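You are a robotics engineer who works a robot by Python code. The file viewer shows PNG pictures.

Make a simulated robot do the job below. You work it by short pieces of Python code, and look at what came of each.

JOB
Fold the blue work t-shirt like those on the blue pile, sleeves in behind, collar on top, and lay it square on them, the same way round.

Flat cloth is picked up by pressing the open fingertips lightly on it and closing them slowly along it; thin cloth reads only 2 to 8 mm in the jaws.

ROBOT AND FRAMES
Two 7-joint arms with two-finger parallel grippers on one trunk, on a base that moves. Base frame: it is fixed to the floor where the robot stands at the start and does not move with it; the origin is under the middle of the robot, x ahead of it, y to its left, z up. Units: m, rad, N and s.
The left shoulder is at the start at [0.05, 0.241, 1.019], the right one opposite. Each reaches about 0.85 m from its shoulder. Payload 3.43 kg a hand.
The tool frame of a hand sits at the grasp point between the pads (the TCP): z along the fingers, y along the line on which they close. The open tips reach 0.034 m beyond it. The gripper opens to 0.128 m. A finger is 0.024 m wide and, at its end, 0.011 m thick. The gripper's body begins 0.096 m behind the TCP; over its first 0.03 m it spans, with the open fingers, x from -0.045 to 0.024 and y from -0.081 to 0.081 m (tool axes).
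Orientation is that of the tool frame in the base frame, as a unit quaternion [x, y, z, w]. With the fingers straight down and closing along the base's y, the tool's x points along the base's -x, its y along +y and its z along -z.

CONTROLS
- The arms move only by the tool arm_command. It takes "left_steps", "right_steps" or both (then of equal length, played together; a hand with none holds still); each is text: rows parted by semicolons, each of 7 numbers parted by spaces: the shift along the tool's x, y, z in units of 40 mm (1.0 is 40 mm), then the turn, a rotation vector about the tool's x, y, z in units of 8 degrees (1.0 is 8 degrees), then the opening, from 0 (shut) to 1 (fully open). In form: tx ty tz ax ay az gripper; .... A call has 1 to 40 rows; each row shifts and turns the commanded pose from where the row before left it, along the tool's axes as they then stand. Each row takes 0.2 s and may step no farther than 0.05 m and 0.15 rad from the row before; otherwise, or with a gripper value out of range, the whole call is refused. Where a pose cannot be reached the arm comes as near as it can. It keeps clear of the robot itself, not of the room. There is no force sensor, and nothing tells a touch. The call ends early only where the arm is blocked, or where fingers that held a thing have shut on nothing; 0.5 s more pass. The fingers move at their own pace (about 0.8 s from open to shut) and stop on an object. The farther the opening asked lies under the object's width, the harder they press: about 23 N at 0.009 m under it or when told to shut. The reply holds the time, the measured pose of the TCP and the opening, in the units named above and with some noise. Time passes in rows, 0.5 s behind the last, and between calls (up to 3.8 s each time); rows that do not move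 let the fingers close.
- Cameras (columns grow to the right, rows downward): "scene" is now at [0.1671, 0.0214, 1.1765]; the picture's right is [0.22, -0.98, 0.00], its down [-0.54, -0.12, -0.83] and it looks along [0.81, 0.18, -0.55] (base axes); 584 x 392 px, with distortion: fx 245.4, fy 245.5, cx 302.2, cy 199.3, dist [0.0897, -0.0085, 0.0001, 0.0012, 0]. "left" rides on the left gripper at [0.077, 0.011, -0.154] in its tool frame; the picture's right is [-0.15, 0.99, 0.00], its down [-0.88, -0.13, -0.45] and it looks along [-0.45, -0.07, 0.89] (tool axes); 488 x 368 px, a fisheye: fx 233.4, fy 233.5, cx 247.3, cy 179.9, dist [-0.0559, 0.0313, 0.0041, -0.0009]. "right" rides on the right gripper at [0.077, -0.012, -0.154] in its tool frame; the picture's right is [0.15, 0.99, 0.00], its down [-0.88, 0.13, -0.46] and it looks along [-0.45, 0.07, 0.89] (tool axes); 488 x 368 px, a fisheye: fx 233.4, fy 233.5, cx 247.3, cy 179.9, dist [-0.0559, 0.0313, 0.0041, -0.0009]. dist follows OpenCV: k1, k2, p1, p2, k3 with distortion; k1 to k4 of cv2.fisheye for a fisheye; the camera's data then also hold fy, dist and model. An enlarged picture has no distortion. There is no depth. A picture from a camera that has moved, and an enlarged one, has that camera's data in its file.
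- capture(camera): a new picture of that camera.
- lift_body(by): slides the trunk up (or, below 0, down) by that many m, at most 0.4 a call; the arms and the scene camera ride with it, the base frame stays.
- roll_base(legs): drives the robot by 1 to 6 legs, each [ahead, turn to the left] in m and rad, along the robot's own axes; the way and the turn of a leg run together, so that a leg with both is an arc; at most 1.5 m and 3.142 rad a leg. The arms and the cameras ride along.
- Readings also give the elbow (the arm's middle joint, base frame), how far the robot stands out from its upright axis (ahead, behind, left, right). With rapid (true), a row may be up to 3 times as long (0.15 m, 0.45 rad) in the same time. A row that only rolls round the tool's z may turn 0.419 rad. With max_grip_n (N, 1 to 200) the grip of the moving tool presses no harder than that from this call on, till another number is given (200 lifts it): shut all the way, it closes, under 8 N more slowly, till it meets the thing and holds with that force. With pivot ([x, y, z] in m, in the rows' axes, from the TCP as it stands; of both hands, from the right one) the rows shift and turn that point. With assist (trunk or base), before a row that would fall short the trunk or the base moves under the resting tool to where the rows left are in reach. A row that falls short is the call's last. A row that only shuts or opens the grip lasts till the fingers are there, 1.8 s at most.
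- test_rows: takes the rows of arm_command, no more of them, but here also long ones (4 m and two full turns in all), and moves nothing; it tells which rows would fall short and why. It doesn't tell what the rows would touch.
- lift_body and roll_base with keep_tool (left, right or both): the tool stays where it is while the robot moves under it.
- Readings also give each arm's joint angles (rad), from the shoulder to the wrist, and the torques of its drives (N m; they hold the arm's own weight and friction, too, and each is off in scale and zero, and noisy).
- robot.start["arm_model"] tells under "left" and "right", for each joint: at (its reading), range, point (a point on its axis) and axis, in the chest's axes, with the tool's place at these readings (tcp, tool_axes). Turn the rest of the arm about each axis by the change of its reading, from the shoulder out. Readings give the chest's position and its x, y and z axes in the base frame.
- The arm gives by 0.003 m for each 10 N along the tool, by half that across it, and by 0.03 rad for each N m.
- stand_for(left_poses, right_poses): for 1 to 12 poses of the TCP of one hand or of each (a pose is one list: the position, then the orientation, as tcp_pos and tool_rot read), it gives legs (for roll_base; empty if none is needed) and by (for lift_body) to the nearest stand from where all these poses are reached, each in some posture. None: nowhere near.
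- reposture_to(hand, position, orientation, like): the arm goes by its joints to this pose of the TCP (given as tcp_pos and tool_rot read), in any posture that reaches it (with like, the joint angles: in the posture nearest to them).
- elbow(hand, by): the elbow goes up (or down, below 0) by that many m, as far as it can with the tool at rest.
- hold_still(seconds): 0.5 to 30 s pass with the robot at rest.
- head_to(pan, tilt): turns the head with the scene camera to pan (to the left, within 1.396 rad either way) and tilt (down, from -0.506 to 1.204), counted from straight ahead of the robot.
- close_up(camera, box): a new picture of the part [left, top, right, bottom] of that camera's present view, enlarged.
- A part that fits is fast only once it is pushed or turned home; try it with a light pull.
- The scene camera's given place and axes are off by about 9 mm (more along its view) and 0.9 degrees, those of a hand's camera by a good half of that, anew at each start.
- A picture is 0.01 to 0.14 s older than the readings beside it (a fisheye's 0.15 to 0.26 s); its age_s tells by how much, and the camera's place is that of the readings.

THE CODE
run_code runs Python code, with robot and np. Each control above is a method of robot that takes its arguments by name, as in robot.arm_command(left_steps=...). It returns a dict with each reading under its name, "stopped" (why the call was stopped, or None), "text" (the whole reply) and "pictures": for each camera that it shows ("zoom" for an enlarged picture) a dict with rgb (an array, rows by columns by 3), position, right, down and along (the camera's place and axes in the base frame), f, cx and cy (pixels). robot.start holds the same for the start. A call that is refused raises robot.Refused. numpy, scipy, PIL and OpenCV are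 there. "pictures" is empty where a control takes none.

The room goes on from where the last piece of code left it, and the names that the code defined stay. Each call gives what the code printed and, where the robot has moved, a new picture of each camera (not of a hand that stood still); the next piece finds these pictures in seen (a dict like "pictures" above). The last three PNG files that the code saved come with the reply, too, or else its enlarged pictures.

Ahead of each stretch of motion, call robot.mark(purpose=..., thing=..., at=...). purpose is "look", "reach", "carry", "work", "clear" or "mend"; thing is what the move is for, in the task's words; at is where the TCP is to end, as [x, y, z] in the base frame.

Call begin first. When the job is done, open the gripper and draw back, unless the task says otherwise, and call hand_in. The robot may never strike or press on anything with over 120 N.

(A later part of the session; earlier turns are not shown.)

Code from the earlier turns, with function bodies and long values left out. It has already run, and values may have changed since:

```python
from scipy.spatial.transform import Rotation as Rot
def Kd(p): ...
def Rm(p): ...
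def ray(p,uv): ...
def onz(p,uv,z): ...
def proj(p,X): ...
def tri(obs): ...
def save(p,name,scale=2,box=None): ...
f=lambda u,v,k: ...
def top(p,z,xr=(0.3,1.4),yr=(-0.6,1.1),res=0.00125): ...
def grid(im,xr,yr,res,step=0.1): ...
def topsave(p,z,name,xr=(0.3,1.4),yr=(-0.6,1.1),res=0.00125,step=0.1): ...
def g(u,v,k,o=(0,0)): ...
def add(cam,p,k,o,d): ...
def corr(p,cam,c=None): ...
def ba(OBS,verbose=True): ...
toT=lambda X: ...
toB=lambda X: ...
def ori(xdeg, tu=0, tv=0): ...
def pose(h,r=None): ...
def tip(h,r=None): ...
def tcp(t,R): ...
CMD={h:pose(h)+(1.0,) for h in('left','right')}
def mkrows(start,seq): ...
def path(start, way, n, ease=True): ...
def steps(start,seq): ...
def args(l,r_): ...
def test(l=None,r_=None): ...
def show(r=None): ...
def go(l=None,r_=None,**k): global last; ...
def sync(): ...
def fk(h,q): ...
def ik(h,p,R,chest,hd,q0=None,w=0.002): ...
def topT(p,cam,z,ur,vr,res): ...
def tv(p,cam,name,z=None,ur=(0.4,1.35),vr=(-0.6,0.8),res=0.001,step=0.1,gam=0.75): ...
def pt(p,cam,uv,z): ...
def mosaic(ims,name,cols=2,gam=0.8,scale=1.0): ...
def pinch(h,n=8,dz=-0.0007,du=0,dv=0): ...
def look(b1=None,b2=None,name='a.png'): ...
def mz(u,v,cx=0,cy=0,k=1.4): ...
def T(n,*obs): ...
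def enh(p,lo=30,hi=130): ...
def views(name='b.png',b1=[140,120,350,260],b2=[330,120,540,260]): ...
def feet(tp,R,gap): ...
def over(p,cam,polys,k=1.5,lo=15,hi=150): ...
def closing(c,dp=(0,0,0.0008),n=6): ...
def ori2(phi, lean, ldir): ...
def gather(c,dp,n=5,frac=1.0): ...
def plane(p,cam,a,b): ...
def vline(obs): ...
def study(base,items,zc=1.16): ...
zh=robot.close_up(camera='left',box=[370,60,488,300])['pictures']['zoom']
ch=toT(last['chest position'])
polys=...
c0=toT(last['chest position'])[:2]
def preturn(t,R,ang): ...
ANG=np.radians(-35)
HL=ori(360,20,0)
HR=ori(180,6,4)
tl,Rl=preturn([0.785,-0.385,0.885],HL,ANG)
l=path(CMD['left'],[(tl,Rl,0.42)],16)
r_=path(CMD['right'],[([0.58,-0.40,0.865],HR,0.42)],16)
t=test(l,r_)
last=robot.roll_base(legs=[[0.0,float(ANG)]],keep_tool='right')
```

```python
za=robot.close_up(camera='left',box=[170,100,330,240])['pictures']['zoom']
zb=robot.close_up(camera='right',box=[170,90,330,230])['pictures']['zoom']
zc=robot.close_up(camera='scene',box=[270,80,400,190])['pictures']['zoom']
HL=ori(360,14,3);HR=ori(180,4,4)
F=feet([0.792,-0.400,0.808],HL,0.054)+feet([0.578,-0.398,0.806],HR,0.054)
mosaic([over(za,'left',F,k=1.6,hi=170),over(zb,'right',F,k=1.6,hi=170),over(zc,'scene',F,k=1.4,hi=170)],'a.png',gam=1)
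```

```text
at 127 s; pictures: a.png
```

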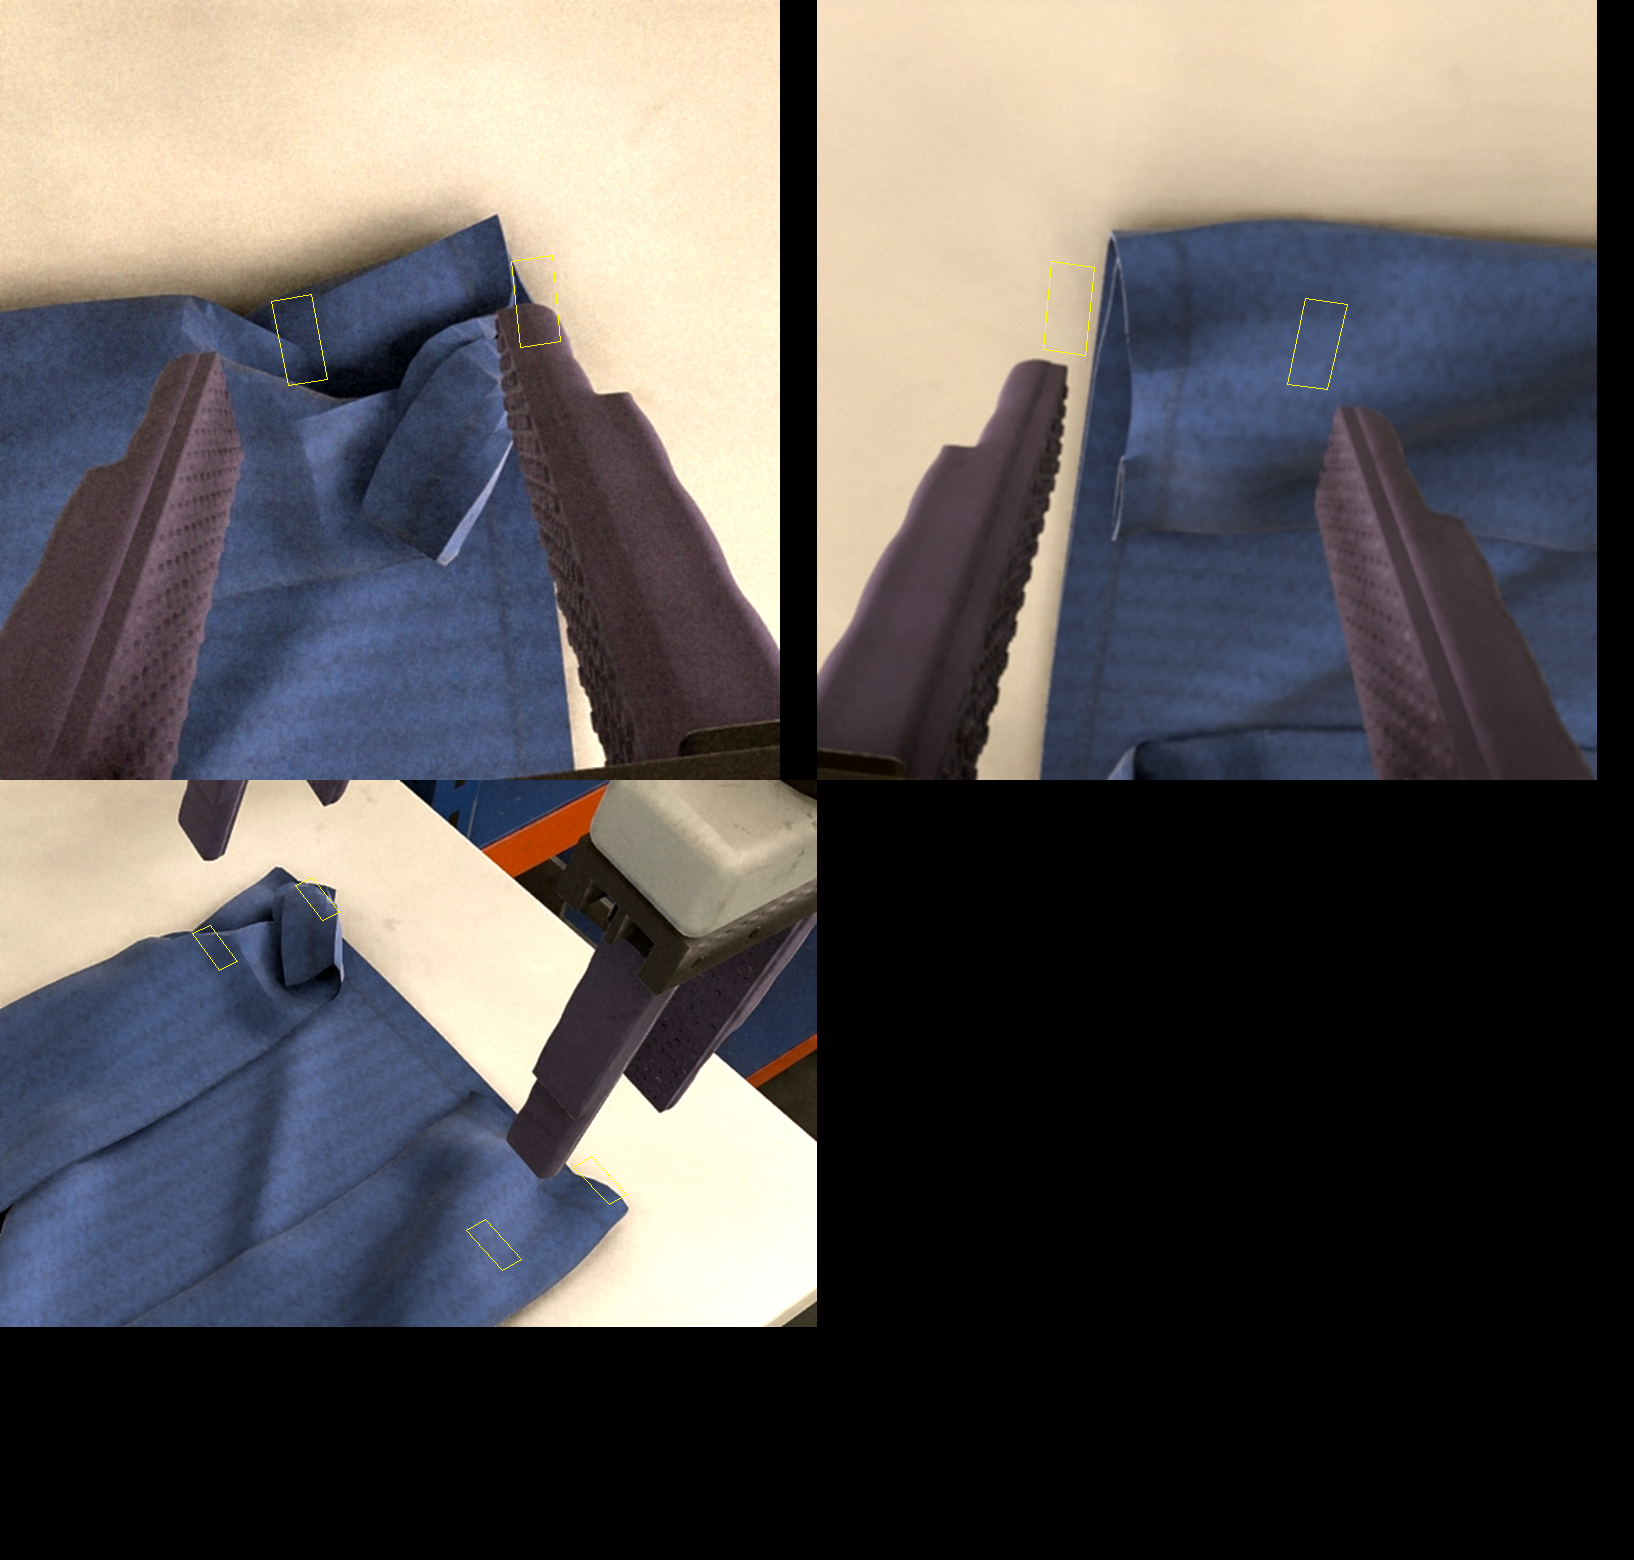

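```python
HL=ori(360,14,2);HR=ori(180,3,3)
l=path(CMD['left'],[([0.794,-0.394,0.83],HL,0.40),([0.795,-0.395,0.805],HL,0.40)],7)
r_=path(CMD['right'],[([0.580,-0.391,0.825],HR,0.40),([0.580,-0.390,0.8025],HR,0.40)],7)
t=test(l,r_)
if 'every row' in t['text']:
    robot.mark(purpose='reach',thing='hem corners of the blue work t-shirt',at=list(toB(l[-1][0])))
    go(l,r_)
    z0=[robot.close_up(camera=c,box=[170,100,330,220])['pictures']['zoom'] for c in('left','right')]
    mosaic([enh(i,15,170) for i in z0],'a.png',gam=1,scale=1.3)
```

```text
left 7 [0.015 0.029]
right 7 [0.012 0.017]
left hand would fall short: row 4, 5, 6, 7 (row 4: the arm would meet the robot's body; short by 0.014 m and 0.035 rad; no clear posture reaches the last pose from here; it does with the base 0.1 m ahead and 0.0 to the left; it does with the tool turned by [-0.122, -0.227, -0.052] rad about the base axes; with assist the robot looks for a place from which the rows are in reach)
at 127 s; pictures: scene
```

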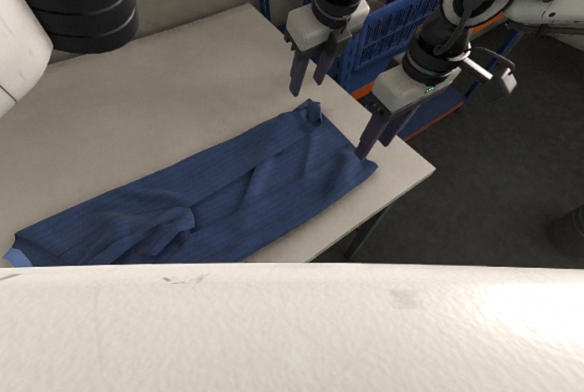

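```python
for phi,tu,tv_ in[(360,22,0),(360,26,0),(350,22,-4),(340,22,-8),(340,26,-9),(330,22,-12)]:
    H=ori(phi,tu,tv_)
    l=path(CMD['left'],[([0.794,-0.394,0.83],H,0.40),([0.797,-0.395,0.806],H,0.40)],7)
    l+=path(l[-1],[([0.795,-0.42,0.83],ori(phi,tu,tv_-12),0.0)],4)
    r2=r_+path(r_[-1],[([0.58,-0.405,0.83],ori(180,3,-8),0.0)],4)
    y=H.apply([0,1,0]);print(phi,tu,tv_,'yz',round(y[2],3),robot.test_rows(**args(l,r2))['text'][:170])
```

```text
360 22 0 yz -0.0 every row is in reach
360 26 0 yz -0.0 every row is in reach
350 22 -4 yz 0.002 every row is in reach
340 22 -8 yz -0.0 every row is in reach
340 26 -9 yz -0.007 every row is in reach
330 22 -12 yz -0.01 every row is in reach
at 127 s; pictures: scene
```

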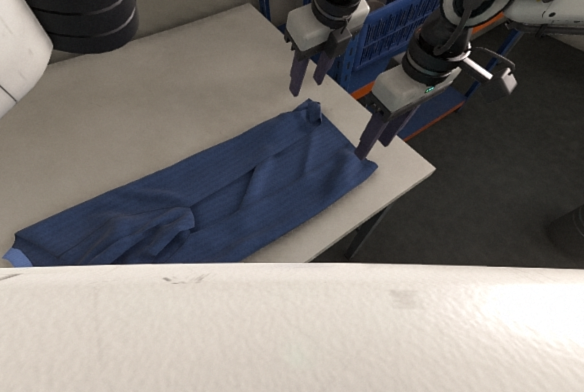

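```python
HL=ori(360,22,0);HR=ori(180,6,3)
l=path(CMD['left'],[([0.796,-0.394,0.83],HL,0.40),([0.798,-0.394,0.806],HL,0.40)],7)
r_=path(CMD['right'],[([0.581,-0.391,0.825],HR,0.40),([0.581,-0.390,0.803],HR,0.40)],7)
t=test(l,r_)
if 'every row' in t['text']:
    robot.mark(purpose='reach',thing='hem corners of the blue work t-shirt',at=list(toB(l[-1][0])))
    go(l,r_)
    z0=[robot.close_up(camera=c,box=[170,100,330,220])['pictures']['zoom'] for c in('left','right')]
    mosaic([enh(i,15,170) for i in z0],'a.png',gam=1,scale=1.3)
```

```text
left 7 [0.015 0.01 ]
right 7 [0.012 0.006]
every row is in reach
t 128.7 stopped None
left tip [ 0.798  -0.3941  0.8097] err [ 0.0551 -0.0433  3.6757] rot 0.003 gap 0.0504 
   q [1.515, -0.312, -2.053, 0.518, -1.581, 1.264, 1.531] tau [11.76, -0.13, 0.81, -1.82, -0.12, -0.03, 0.04] elb [ 0.635 -0.11   1.132]
right tip [ 0.5815 -0.3899  0.8063] err [0.526  0.2477 3.3328] rot 0.004 gap 0.0512 
   q [1.52, 0.656, -1.772, 1.789, -1.672, 1.239, -2.618] tau [10.57, -0.88, 2.33, 0.65, 0.02, -0.05, 0.16] elb [ 0.29   -0.5314  1.14  ]
base [ 0.2875 -0.0136] -0.628 chest [ 0.2846 -0.0143  1.1576] out [0.67, 0.28, 0.3, 0.48]
at 129 s; pictures: scene, right, left, a.png
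```

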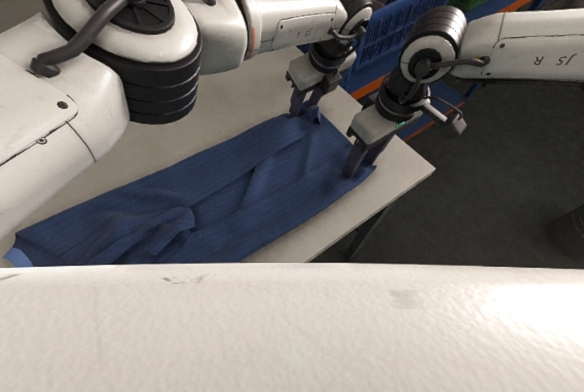

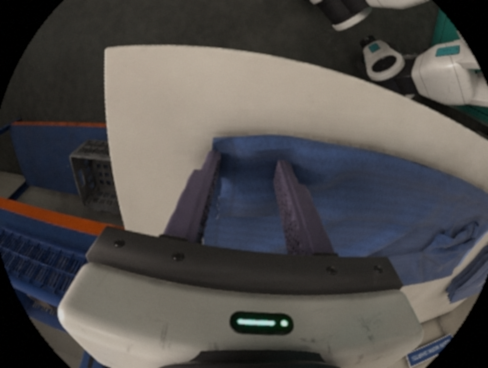

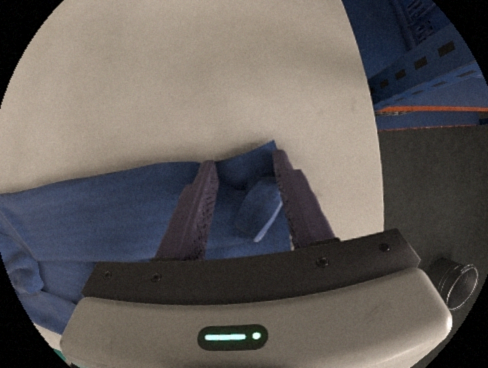

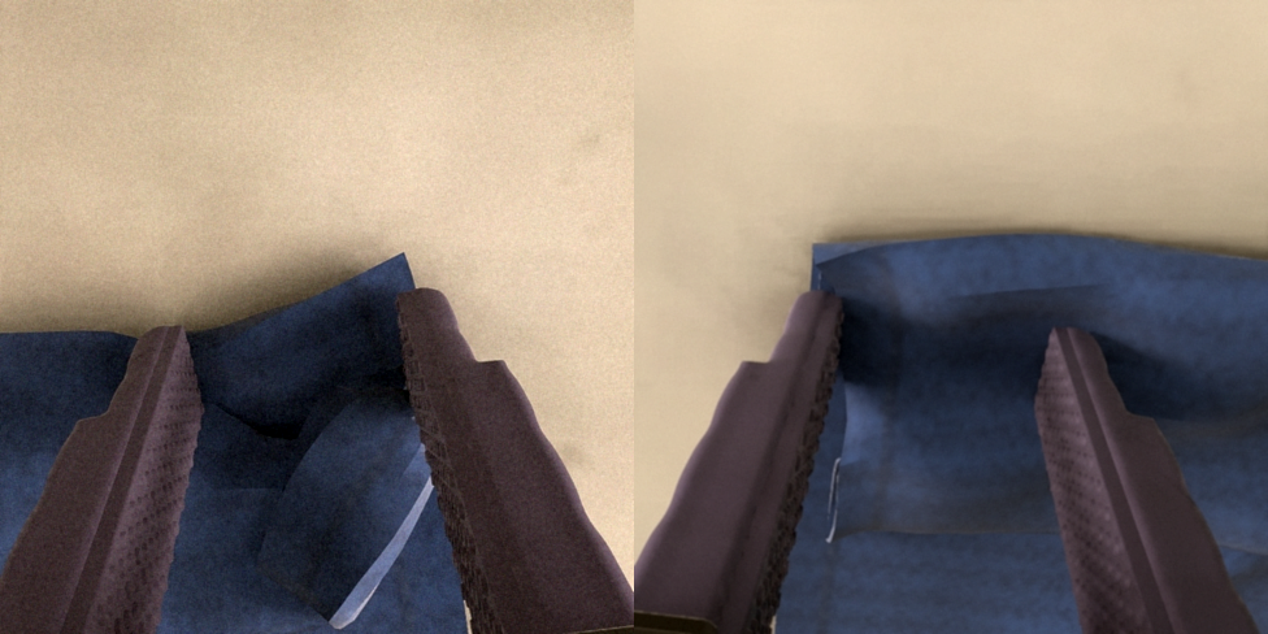

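```python
l=gather(CMD['left'],np.array([0,0.008,0.001]),n=9)
r_=gather(CMD['right'],np.array([0,0.012,0.001]),n=9)
go(l,r_)
z0=[robot.close_up(camera=c,box=[170,100,330,220])['pictures']['zoom'] for c in('left','right')]
l=path(CMD['left'],[([0.799,-0.392,0.822],ori(360,22,-4),0),([0.803,-0.420,0.835],ori(360,22,-14),0)],7)
r_=path(CMD['right'],[([0.580,-0.383,0.820],ori(180,6,0),0),([0.578,-0.408,0.833],ori(180,6,-10),0)],7)
t=test(l,r_)
if 'every row' in t['text'] and min(last['left_finger_gap'],last['right_finger_gap'])>0.003:
    robot.mark(purpose='work',thing='draw the blue work t-shirt straight',at=list(toB(l[-1][0])))
    go(l,r_)
z1=[robot.close_up(camera=c,box=[140,80,360,240])['pictures']['zoom'] for c in('left','right')]
mosaic([enh(i,15,170) for i in z0+z1],'a.png',gam=1,scale=1.3)
tv(robot.capture(camera='scene')['pictures']['scene'],'scene','c.png',z=0.809,ur=(0.5,1.0),vr=(-0.5,0.35),res=0.0006,step=0.05)
```

```text
t 131.4 stopped None
left tip [ 0.7982 -0.3878  0.8099] err [ 0.0564 -1.6543  2.7757] rot 0.009 gap 0.0078 
   q [1.545, -0.262, -2.059, 0.63, -1.593, 1.251, 1.595] tau [12.79, 1.15, 1.48, -1.33, 0.17, 0.18, -0.07] elb [ 0.6482 -0.1015  1.14  ]
right tip [ 0.5814 -0.3775  0.8055] err [0.2484 0.7989 1.5328] rot 0.009 gap 0.0038 
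   q [1.517, 0.642, -1.773, 1.817, -1.691, 1.239, -2.574] tau [10.22, 0.44, 2.86, 0.99, 0.23, -0.23, 0.14] elb [ 0.2947 -0.5297  1.14  ]
base [ 0.2875 -0.0137] -0.628 chest [ 0.2848 -0.0147  1.1574] out [0.66, 0.28, 0.3, 0.48]
left 7 [0.008 0.045]
right 7 [0.01  0.042]
every row is in reach
t 133.2 stopped None
left tip [ 0.8025 -0.4204  0.8357] err [-0.6327 -0.4198  0.661 ] rot 0.003 gap 0.004 
   q [1.634, -0.106, -2.032, 0.918, -1.676, 1.038, 1.775] tau [15.17, 0.29, 3.5, -2.44, -0.4, -0.21, -0.06] elb [ 0.6852 -0.0701  1.168 ]
right tip [ 0.5781 -0.4072  0.8325] err [ 0.0987  0.6433 -0.4982] rot 0.005 gap 0.0038 
   q [1.613, 0.6, -1.815, 1.888, -1.812, 1.375, -2.44] tau [12.46, -0.69, 3.48, 0.46, -0.15, 0.04, 0.15] elb [ 0.3067 -0.525   1.164 ]
base [ 0.2875 -0.0136] -0.628 chest [ 0.2854 -0.015   1.1574] out [0.67, 0.28, 0.3, 0.46]
at 134 s; pictures: scene, right, left, a.png, c.png
```

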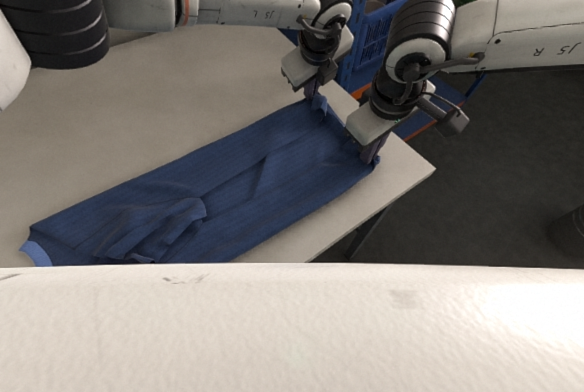

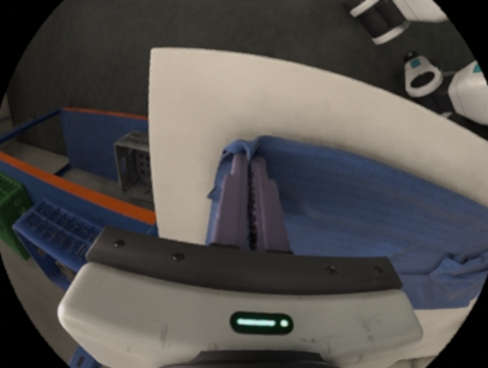

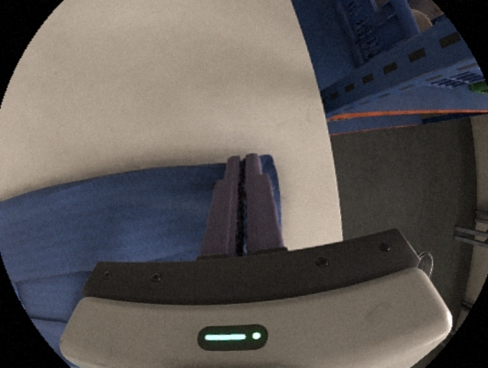

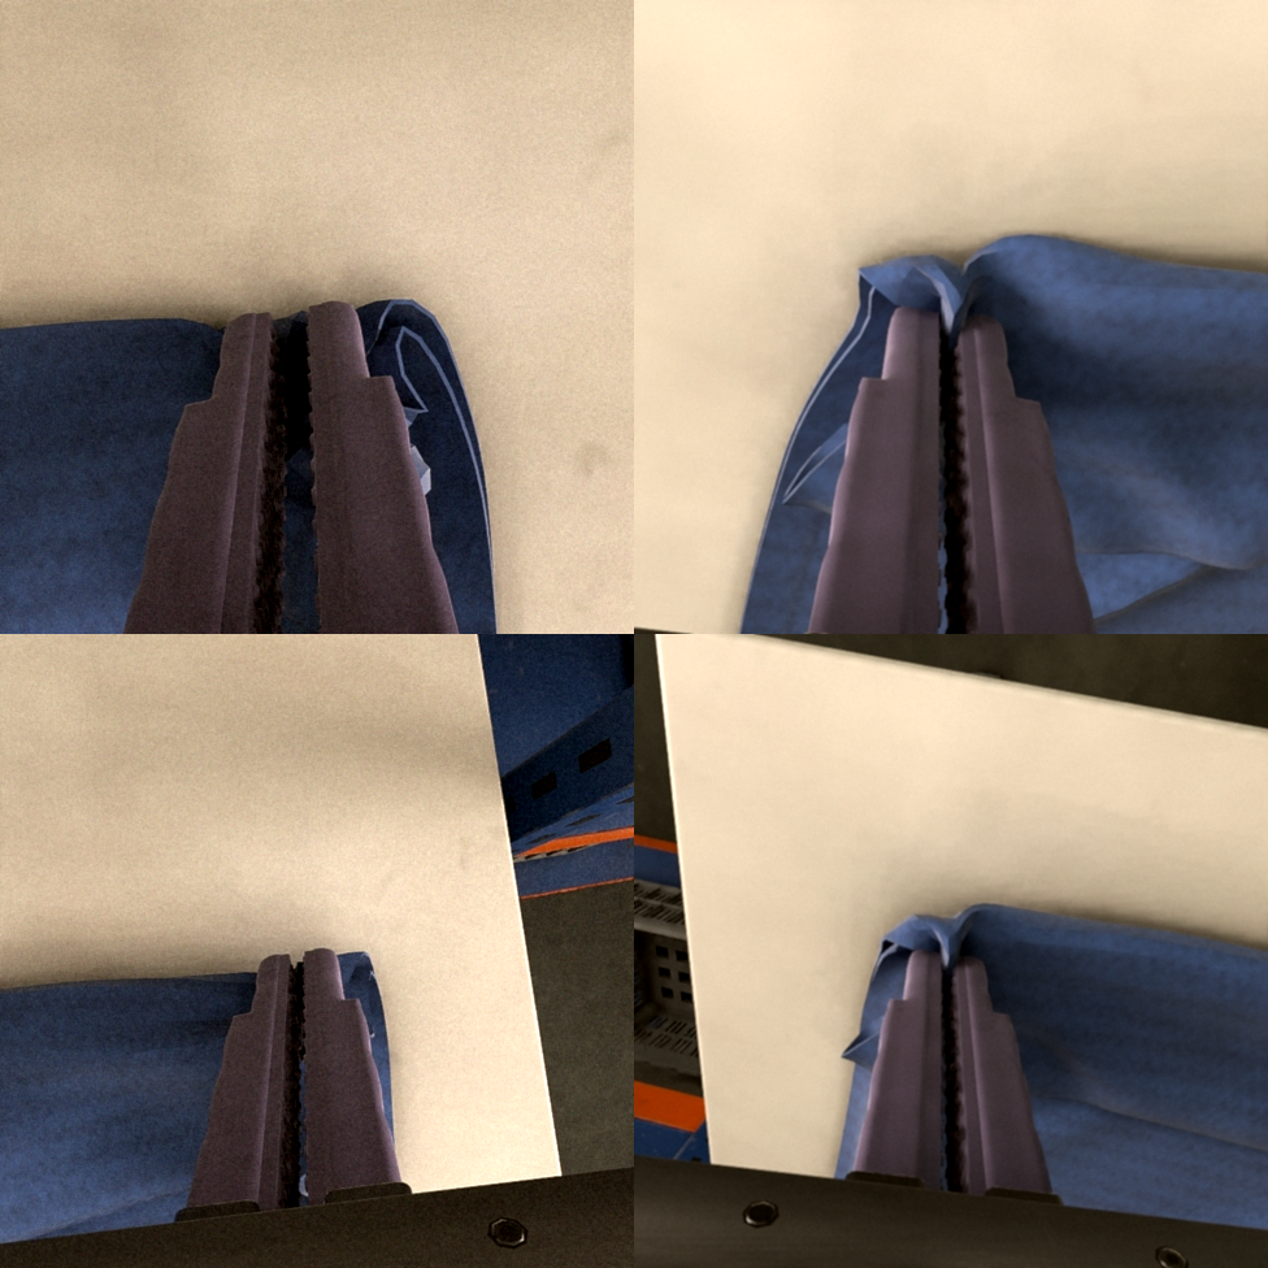

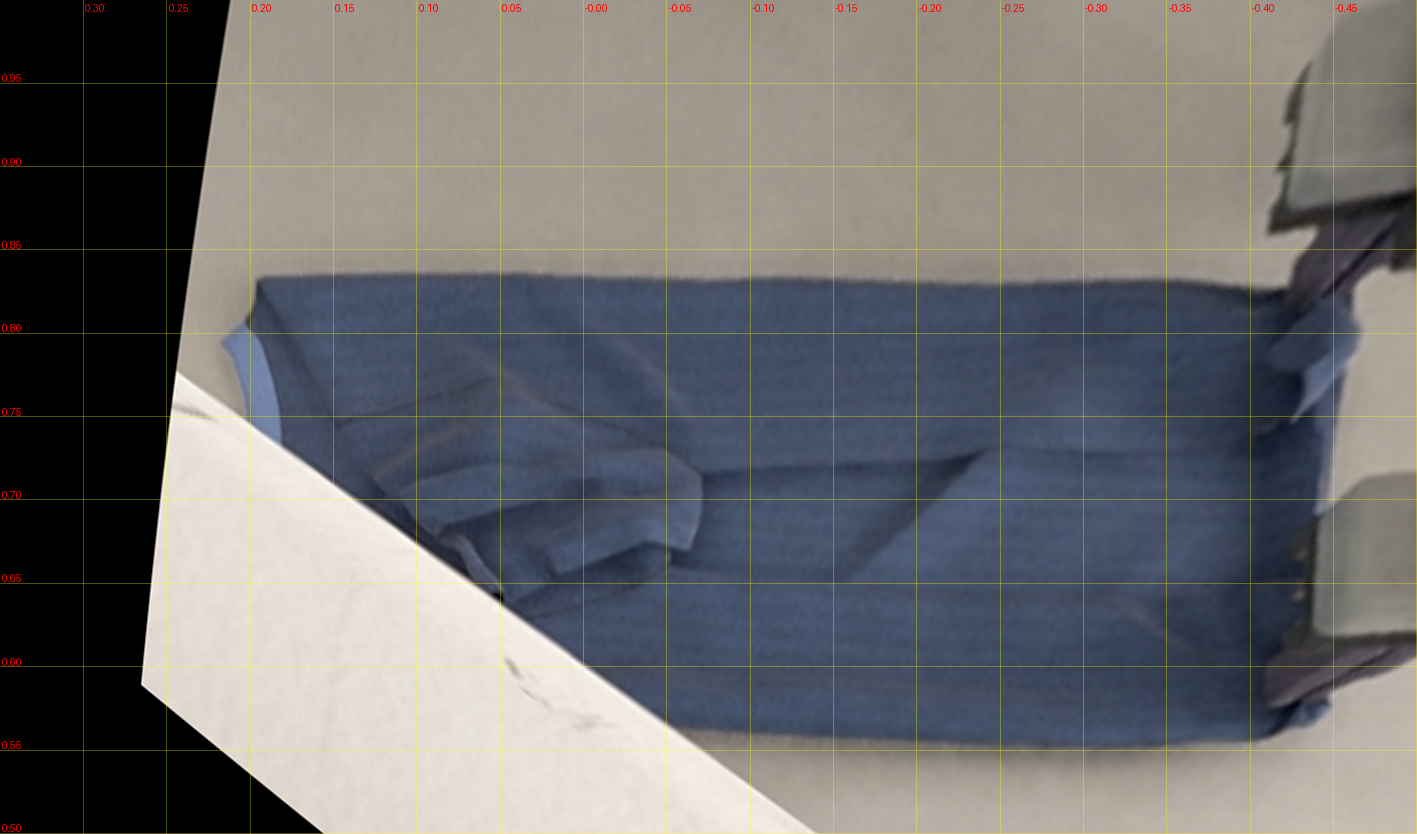

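```python
ML=ori(360,16,-28);MR=ori(180,-4,-12)
l=path(CMD['left'],[([0.805,-0.385,0.925],ori(360,20,-18),0,1),([0.806,-0.30,1.00],ori(360,18,-24),0,2),([0.806,-0.195,1.035],ML,0,3)],14)
r_=path(CMD['right'],[([0.579,-0.375,0.92],ori(180,3,-11),0,1),([0.580,-0.293,0.993],ori(180,0,-12),0,2),([0.581,-0.192,1.027],MR,0,3)],14)
t=test(l,r_)
for base in[(0.245,-0.005,-12),(0.245,-0.005,12)]:
    study(base,[('left',[0.806,-0.195,1.035],ML),('right',[0.581,-0.192,1.027],MR)])
for base in[(0.245,-0.005,12),(0.245,-0.005,6),(0.265,-0.01,8)]:
    study(base,[('left',[0.81,0.14,0.835],ori(360,14,-38)),('right',[0.595,0.135,0.83],ori(180,0,-12))])
```

```text
left 14 [0.03  0.027]
right 14 [0.029 0.017]
every row is in reach
(0.245, -0.005, -12) left [0.806, -0.195, 1.035] err 0.000 q [ 2.4  -0.07 -2.54  1.37 -0.24  0.58  0.79] elb [0.55 0.14 1.38] wr [ 0.73 -0.07  1.26]
(0.245, -0.005, -12) right [0.581, -0.192, 1.027] err 0.000 q [ 2.21  0.39 -1.86  1.86 -1.03  1.62 -2.01] elb [ 0.46 -0.4   1.33] wr [ 0.6  -0.14  1.29]
(0.245, -0.005, 12) left [0.806, -0.195, 1.035] err 0.009 q [ 1.81 -0.37 -1.58  0.78 -1.29  1.09  0.94] elb [0.54 0.17 1.23] wr [ 0.73 -0.06  1.26]
(0.245, -0.005, 12) right [0.581, -0.192, 1.027] err 0.000 q [ 2.37  0.92 -1.96  2.24 -1.01  1.72 -1.72] elb [ 0.54 -0.43  1.3 ] wr [ 0.6  -0.14  1.29]
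(0.245, -0.005, 12) left [0.81, 0.14, 0.835] err 0.000 q [ 1.7   0.4  -2.24  1.22 -0.4   0.66 -0.09] elb [0.51 0.41 1.18] wr [0.75 0.3  1.04]
(0.245, -0.005, 12) right [0.595, 0.135, 0.83] err 0.000 q [ 1.79 -0.23 -2.02  1.39 -1.21  1.34 -1.45] elb [ 0.61 -0.08  1.22] wr [0.6  0.19 1.09]
(0.245, -0.005, 6) left [0.81, 0.14, 0.835] err 0.000 q [ 1.78  0.54 -2.35  1.36 -0.33  0.57 -0.13] elb [0.52 0.42 1.2 ] wr [0.75 0.3  1.04]
(0.245, -0.005, 6) right [0.595, 0.135, 0.83] err 0.000 q [ 1.76 -0.35 -2.    1.27 -1.22  1.37 -1.53] elb [ 0.59 -0.09  1.21] wr [0.6  0.19 1.09]
(0.265, -0.01, 8) left [0.81, 0.14, 0.835] err 0.000 q [ 1.81  0.53 -2.38  1.42 -0.31  0.54 -0.15] elb [0.53 0.42 1.21] wr [0.75 0.3  1.04]
(0.265, -0.01, 8) right [0.595, 0.135, 0.83] err 0.000 q [ 1.78 -0.33 -2.    1.34 -1.21  1.35 -1.45] elb [ 0.61 -0.08  1.21] wr [0.6  0.19 1.09]
at 134 s; pictures: scene
```

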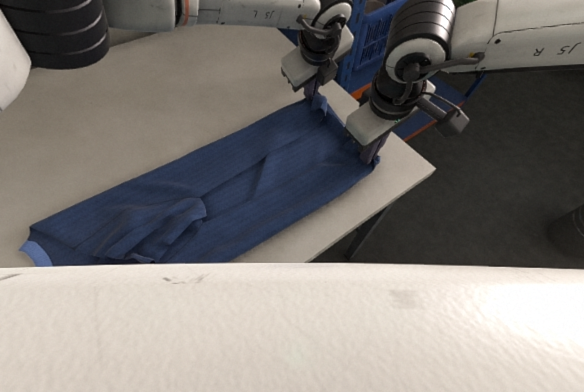

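```python
ML=ori(360,16,-30);MR=ori(180,-4,-8)
l=path(CMD['left'],[([0.805,-0.368,0.92],ori(360,20,-18),0,1),([0.806,-0.275,0.998],ori(360,18,-24),0,2),([0.806,-0.145,1.04],ML,0,3.2)],15)
r_=path(CMD['right'],[([0.579,-0.358,0.915],ori(180,3,-10),0,1),([0.580,-0.268,0.99],ori(180,0,-9),0,2),([0.581,-0.143,1.03],MR,0,3.2)],15)
t=test(l,r_)
study((0.258,-0.008,8),[('left',[0.806,-0.145,1.04],ML),('right',[0.581,-0.143,1.03],MR)])
if 'every row' in t['text']:
    robot.mark(purpose='work',thing='fold the hem of the blue work t-shirt up to the shoulders',at=list(toB(l[-1][0])))
    go(l,r_)
```

```text
left 15 [0.031 0.026]
right 15 [0.03  0.014]
every row is in reach
(0.258, -0.008, 8) left [0.806, -0.145, 1.04] err 0.000 q [ 2.25 -0.22 -2.28  1.14 -0.31  0.71  0.65] elb [0.52 0.19 1.34] wr [ 0.73 -0.01  1.26]
(0.258, -0.008, 8) right [0.581, -0.143, 1.03] err 0.000 q [ 2.33  0.71 -1.9   2.16 -0.94  1.59 -1.69] elb [ 0.55 -0.4   1.33] wr [ 0.6  -0.11  1.3 ]
t 137.0 stopped None
left tip [ 0.8051 -0.1456  1.0399] err [-1.0236 -0.591  -0.1873] rot 0.005 gap 0.0038 
   q [2.19, 1.093, -1.908, 2.136, -1.559, 1.112, 1.703] tau [9.19, -3.74, 5.14, -1.98, -0.27, -0.43, -0.03] elb [0.7319 0.2883 1.245 ]
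right tip [ 0.5803 -0.1422  1.0291] err [-0.8156  0.6863 -0.8866] rot 0.006 gap 0.0038 
   q [1.967, -0.105, -1.482, 1.588, -1.18, 1.756, -2.049] tau [9.84, 4.64, 3.24, -0.92, 0.09, 0.05, 0.1] elb [ 0.4433 -0.3623  1.278 ]
base [ 0.2875 -0.0137] -0.628 chest [ 0.2853 -0.0151  1.1576] out [0.51, 0.28, 0.57, 0.3]
at 137 s; pictures: scene, right, left
```

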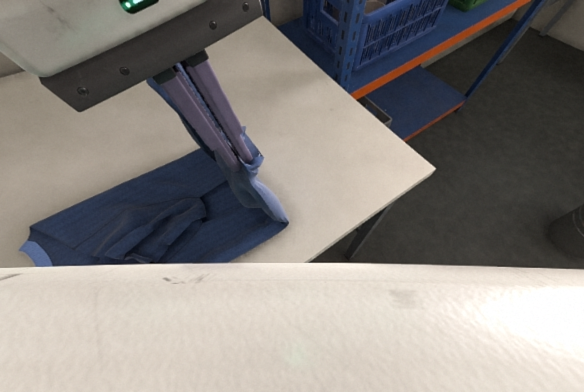

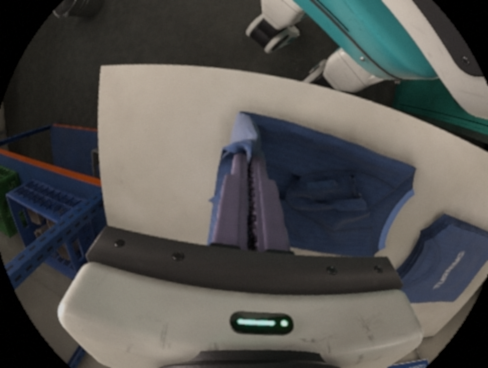

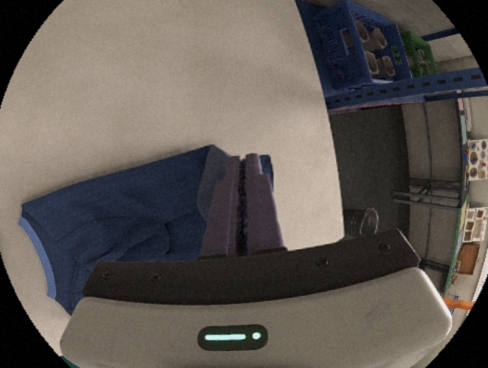

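```python
last=robot.roll_base(legs=[[-0.035,0.768]],keep_tool='both')
show();print(last['text'][:300] if last['stopped'] else '')
sync()
zr=robot.capture(camera='right')['pictures']['right'];zl=robot.capture(camera='left')['pictures']['left'];zs=robot.capture(camera='scene')['pictures']['scene']
tv(zr,'right','a.png',z=0.807,ur=(0.5,1.0),vr=(-0.3,0.4),res=0.0007,step=0.05)
tv(zs,'scene','b.png',z=0.807,ur=(0.5,1.0),vr=(-0.3,0.4),res=0.0007,step=0.05)
```

```text
t 148.2 stopped None
left tip [ 0.8034 -0.1519  1.0395] err [-2.2957 -6.6887 -0.4873] rot 0.019 gap 0.0038 
   q [1.854, -0.075, -1.632, 1.105, -1.253, 1.03, 1.028] tau [13.47, 2.25, 5.22, -1.47, 0.08, -0.69, -0.02] elb [0.5701 0.2329 1.241 ]
right tip [ 0.5779 -0.1467  1.0292] err [-3.0375 -3.7536 -0.7866] rot 0.01 gap 0.0038 
   q [2.012, 0.75, -1.546, 2.149, -1.054, 1.801, -1.574] tau [9.74, -2.05, 3.0, -1.22, 0.22, 0.15, 0.15] elb [ 0.5716 -0.4076  1.26  ]
base [ 0.2527 -0.006 ] 0.125 chest [ 0.2518 -0.0062  1.1568] out [0.58, 0.28, 0.3, 0.5]
at 149 s; pictures: scene, right, left, a.png, b.png
```

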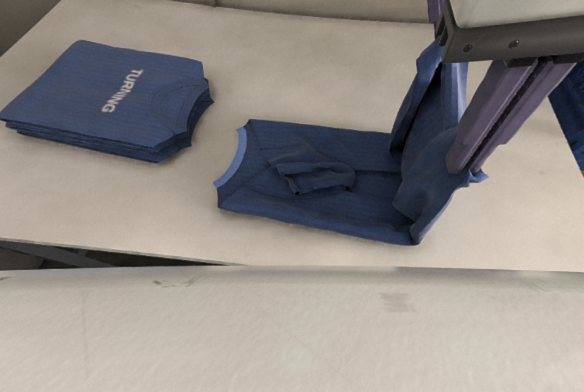

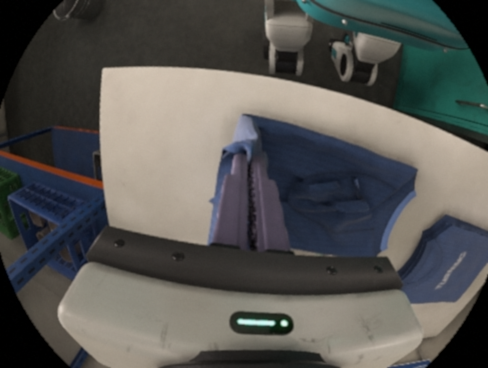

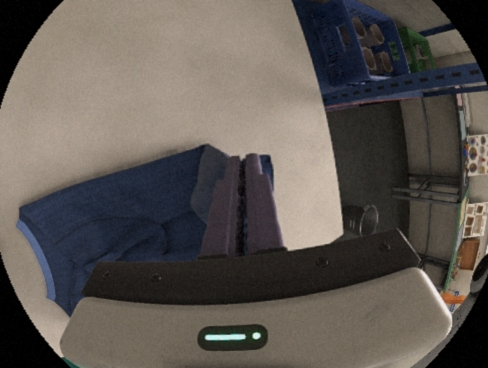

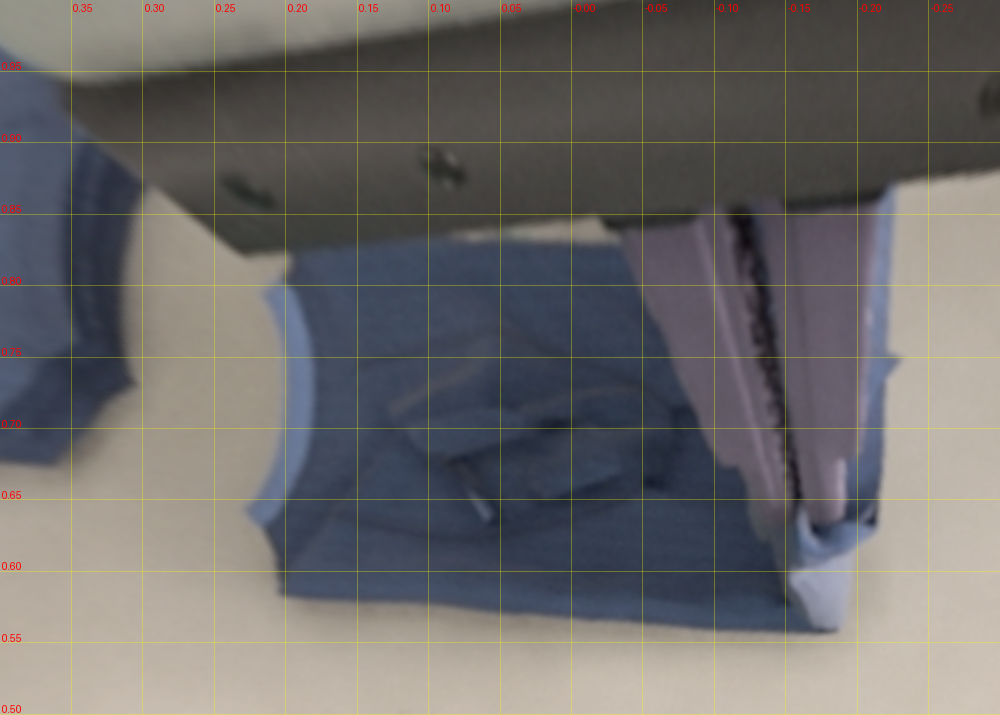

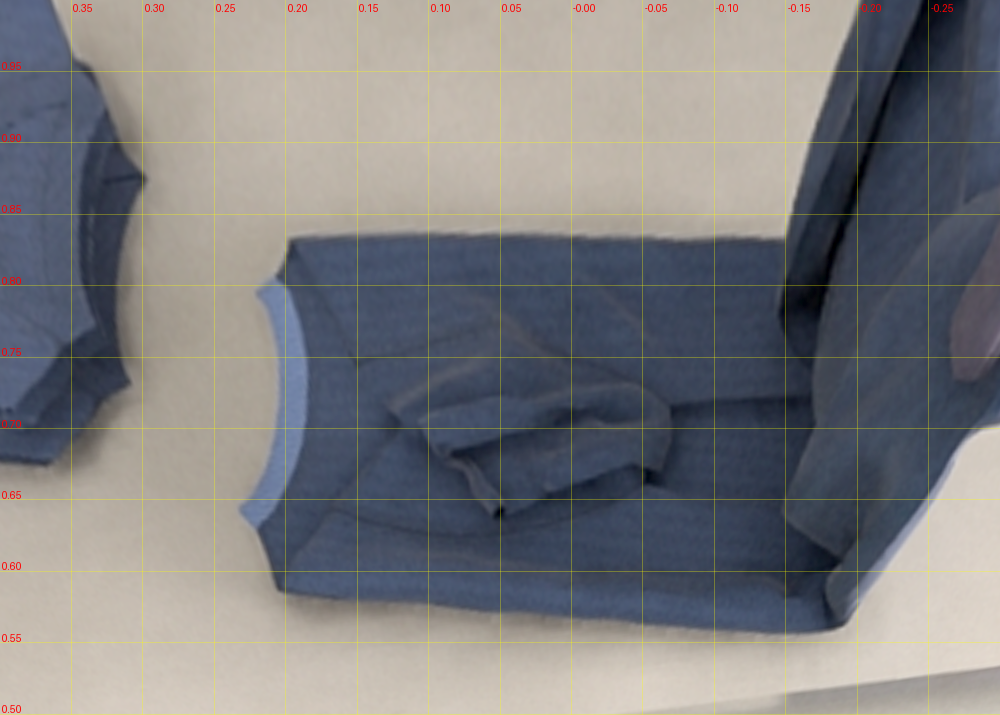

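```python
EL=ori(360,14,-40);ER=ori(180,0,-14)
l=path(CMD['left'],[([0.811,-0.03,1.025],ori(360,15,-33),0,1),([0.816,0.075,0.95],ori(360,14,-37),0,2),([0.820,0.134,0.842],EL,0,3)],16)
r_=path(CMD['right'],[([0.586,-0.032,1.015],ori(180,-3,-10),0,1),([0.591,0.069,0.94],ori(180,-1,-12),0,2),([0.595,0.127,0.835],ER,0,3)],16)
t=test(l,r_)
if 'every row' in t['text']:
    robot.mark(purpose='work',thing='fold the hem of the blue work t-shirt up to the shoulders',at=list(toB(l[-1][0])))
    go(l,r_)
    zs=robot.capture(camera='scene')['pictures']['scene']
    tv(zs,'scene','b.png',z=0.815,ur=(0.5,1.0),vr=(-0.3,0.4),res=0.0007,step=0.05)
    z1=[robot.close_up(camera=c,box=[120,50,380,260])['pictures']['zoom'] for c in('left','right')]
    mosaic([enh(i,15,170) for i in z1],'a.png',gam=1,scale=1.5)
```

```text
left 16 [0.029 0.015]
right 16 [0.028 0.01 ]
every row is in reach
t 152.1 stopped None
left tip [0.8197 0.1342 0.8412] err [-0.4058  0.0845 -0.7158] rot 0.004 gap 0.0038 
   q [1.349, 0.658, -1.585, 1.325, -1.117, 0.859, 0.286] tau [14.47, 1.59, 5.31, 1.49, 0.43, -0.47, 0.02] elb [0.4983 0.4428 1.1   ]
right tip [0.5947 0.1268 0.8343] err [-0.3682 -0.1549 -0.6901] rot 0.003 gap 0.0038 
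   q [1.667, -0.29, -1.871, 1.306, -1.363, 1.525, -1.461] tau [11.36, 2.05, 3.57, -0.05, 0.05, 0.08, 0.17] elb [ 0.6066 -0.0969  1.179 ]
base [ 0.2526 -0.0059] 0.125 chest [ 0.2516 -0.0063  1.1565] out [0.65, 0.28, 0.48, 0.3]
at 152 s; pictures: scene, right, left, b.png, a.png
```

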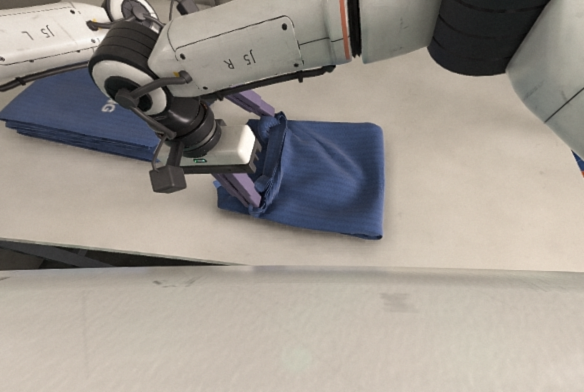

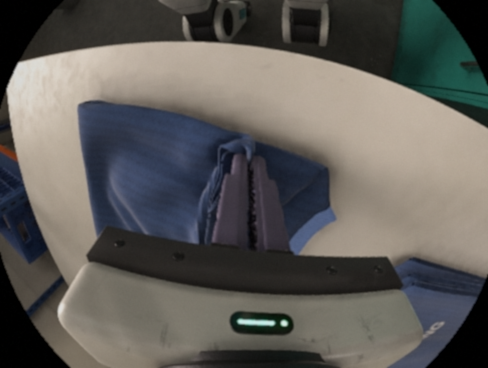

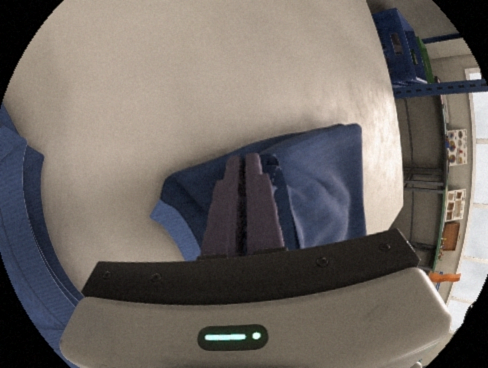

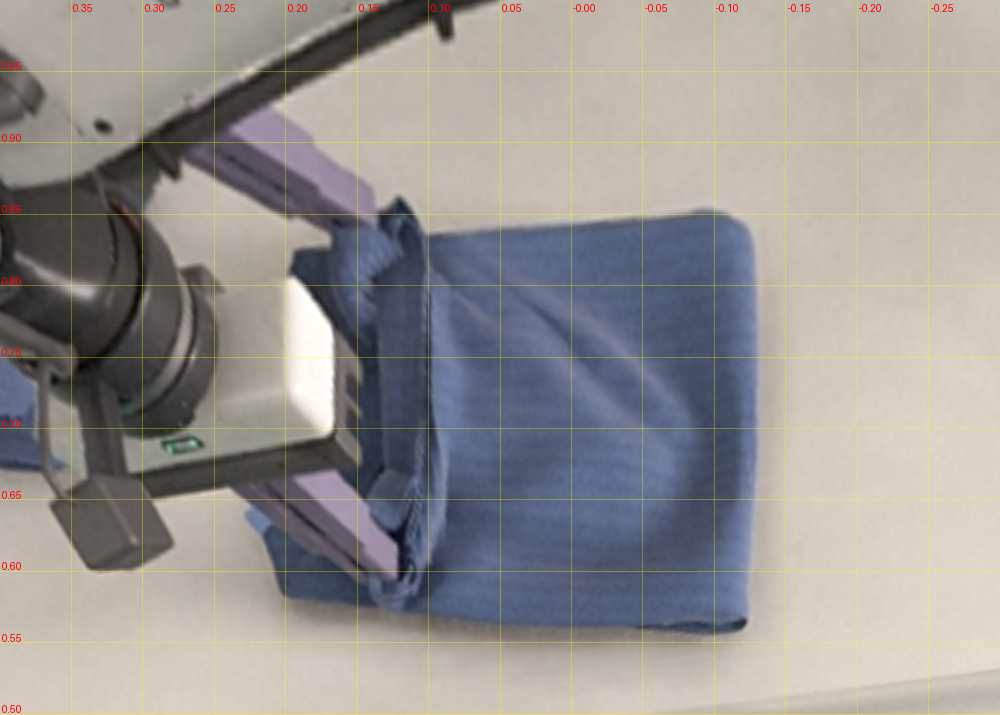

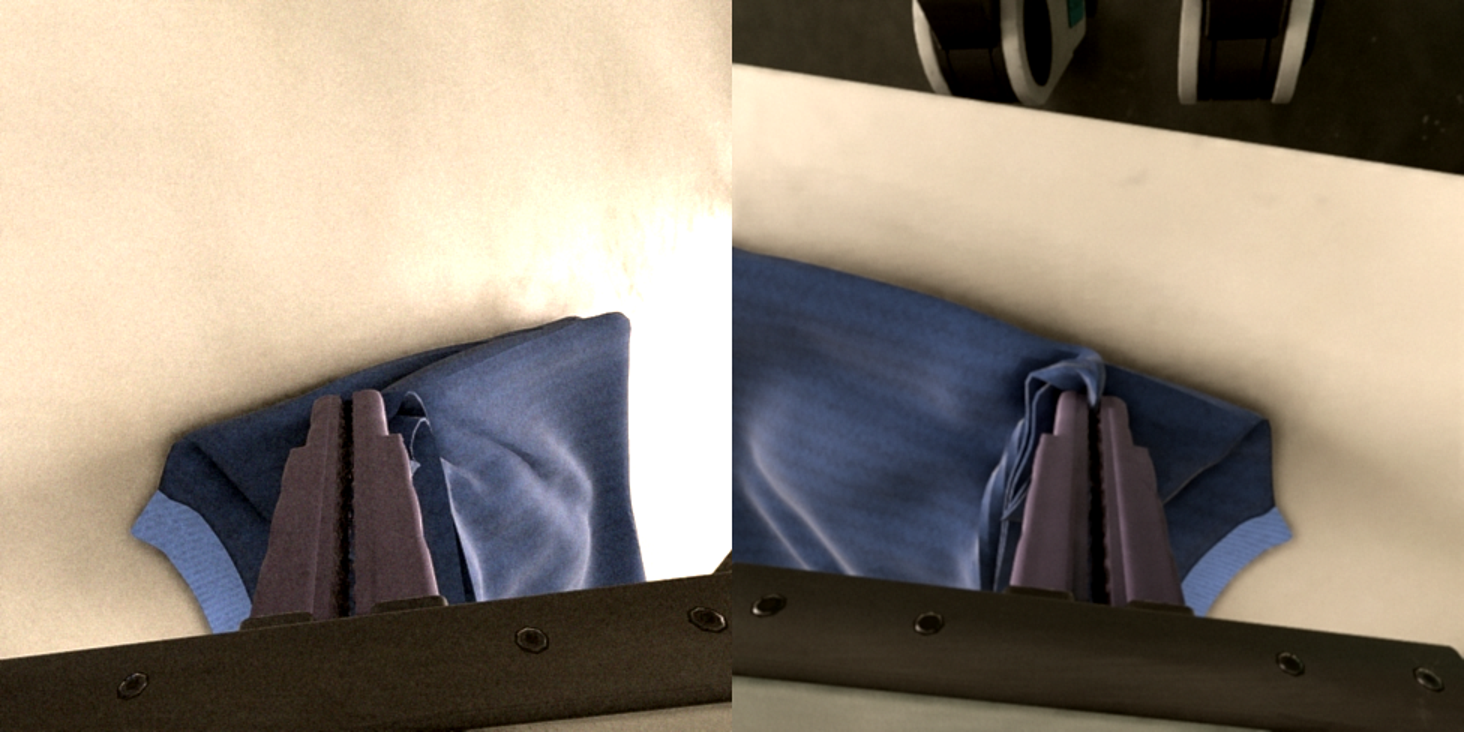

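```python
l=path(CMD['left'],[([0.819,0.143,0.836],EL,0.0,1),([0.819,0.150,0.837],ori(360,14,-36),0.18,2),([0.819,0.175,0.838],ori(360,14,-30),0.24,3.5),([0.819,0.205,0.85],ori(360,14,-24),0.24,5),([0.819,0.21,0.895],ori(360,14,-22),0.24,6.5)],13,ease=False)
r_=path(CMD['right'],[([0.595,0.137,0.828],ER,0.0,1),([0.595,0.144,0.828],ori(180,0,-11),0.18,2),([0.595,0.170,0.829],ori(180,0,-4),0.24,3.5),([0.595,0.198,0.84],ori(180,0,3),0.24,5),([0.595,0.203,0.885],ori(180,0,6),0.24,6.5)],13,ease=False)
t=test(l,r_)
if 'every row' in t['text']:
    robot.mark(purpose='clear',thing='hem of the blue work t-shirt',at=list(toB(l[-1][0])))
    go(l,r_)
    zs=robot.capture(camera='scene')['pictures']['scene']
    tv(zs,'scene','b.png',z=0.815,ur=(0.5,1.0),vr=(-0.3,0.4),res=0.0007,step=0.05)
    z1=[robot.close_up(camera='left',box=[200,80,420,260])['pictures']['zoom'],robot.close_up(camera='right',box=[90,80,310,260])['pictures']['zoom'],robot.close_up(camera='scene',box=[205,100,400,250])['pictures']['zoom']]
    mosaic([enh(i,15,170) for i in z1],'a.png',gam=1,scale=1.5)
```

```text
left 13 [0.02  0.035]
right 13 [0.019 0.041]
every row is in reach
t 155.6 stopped None
left tip [0.8194 0.2097 0.8948] err [ 0.3424 -0.2658 -0.239 ] rot 0.003 gap 0.0309 
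   q [1.606, 0.71, -1.689, 1.415, -1.321, 1.068, 0.511] tau [13.71, -0.52, 5.3, -0.34, 0.21, -0.4, -0.05] elb [0.493  0.4559 1.163 ]
right tip [0.5953 0.2027 0.8852] err [ 0.1159 -0.3176  0.1863] rot 0.006 gap 0.0309 
   q [1.627, -0.187, -1.639, 1.415, -1.525, 1.4, -1.415] tau [11.27, -0.27, 3.92, 0.06, 0.12, -0.13, 0.03] elb [ 0.6201 -0.1242  1.173 ]
base [ 0.2526 -0.0059] 0.125 chest [ 0.2518 -0.0063  1.1573] out [0.65, 0.28, 0.49, 0.3]
at 156 s; pictures: scene, right, left, b.png, a.png
```

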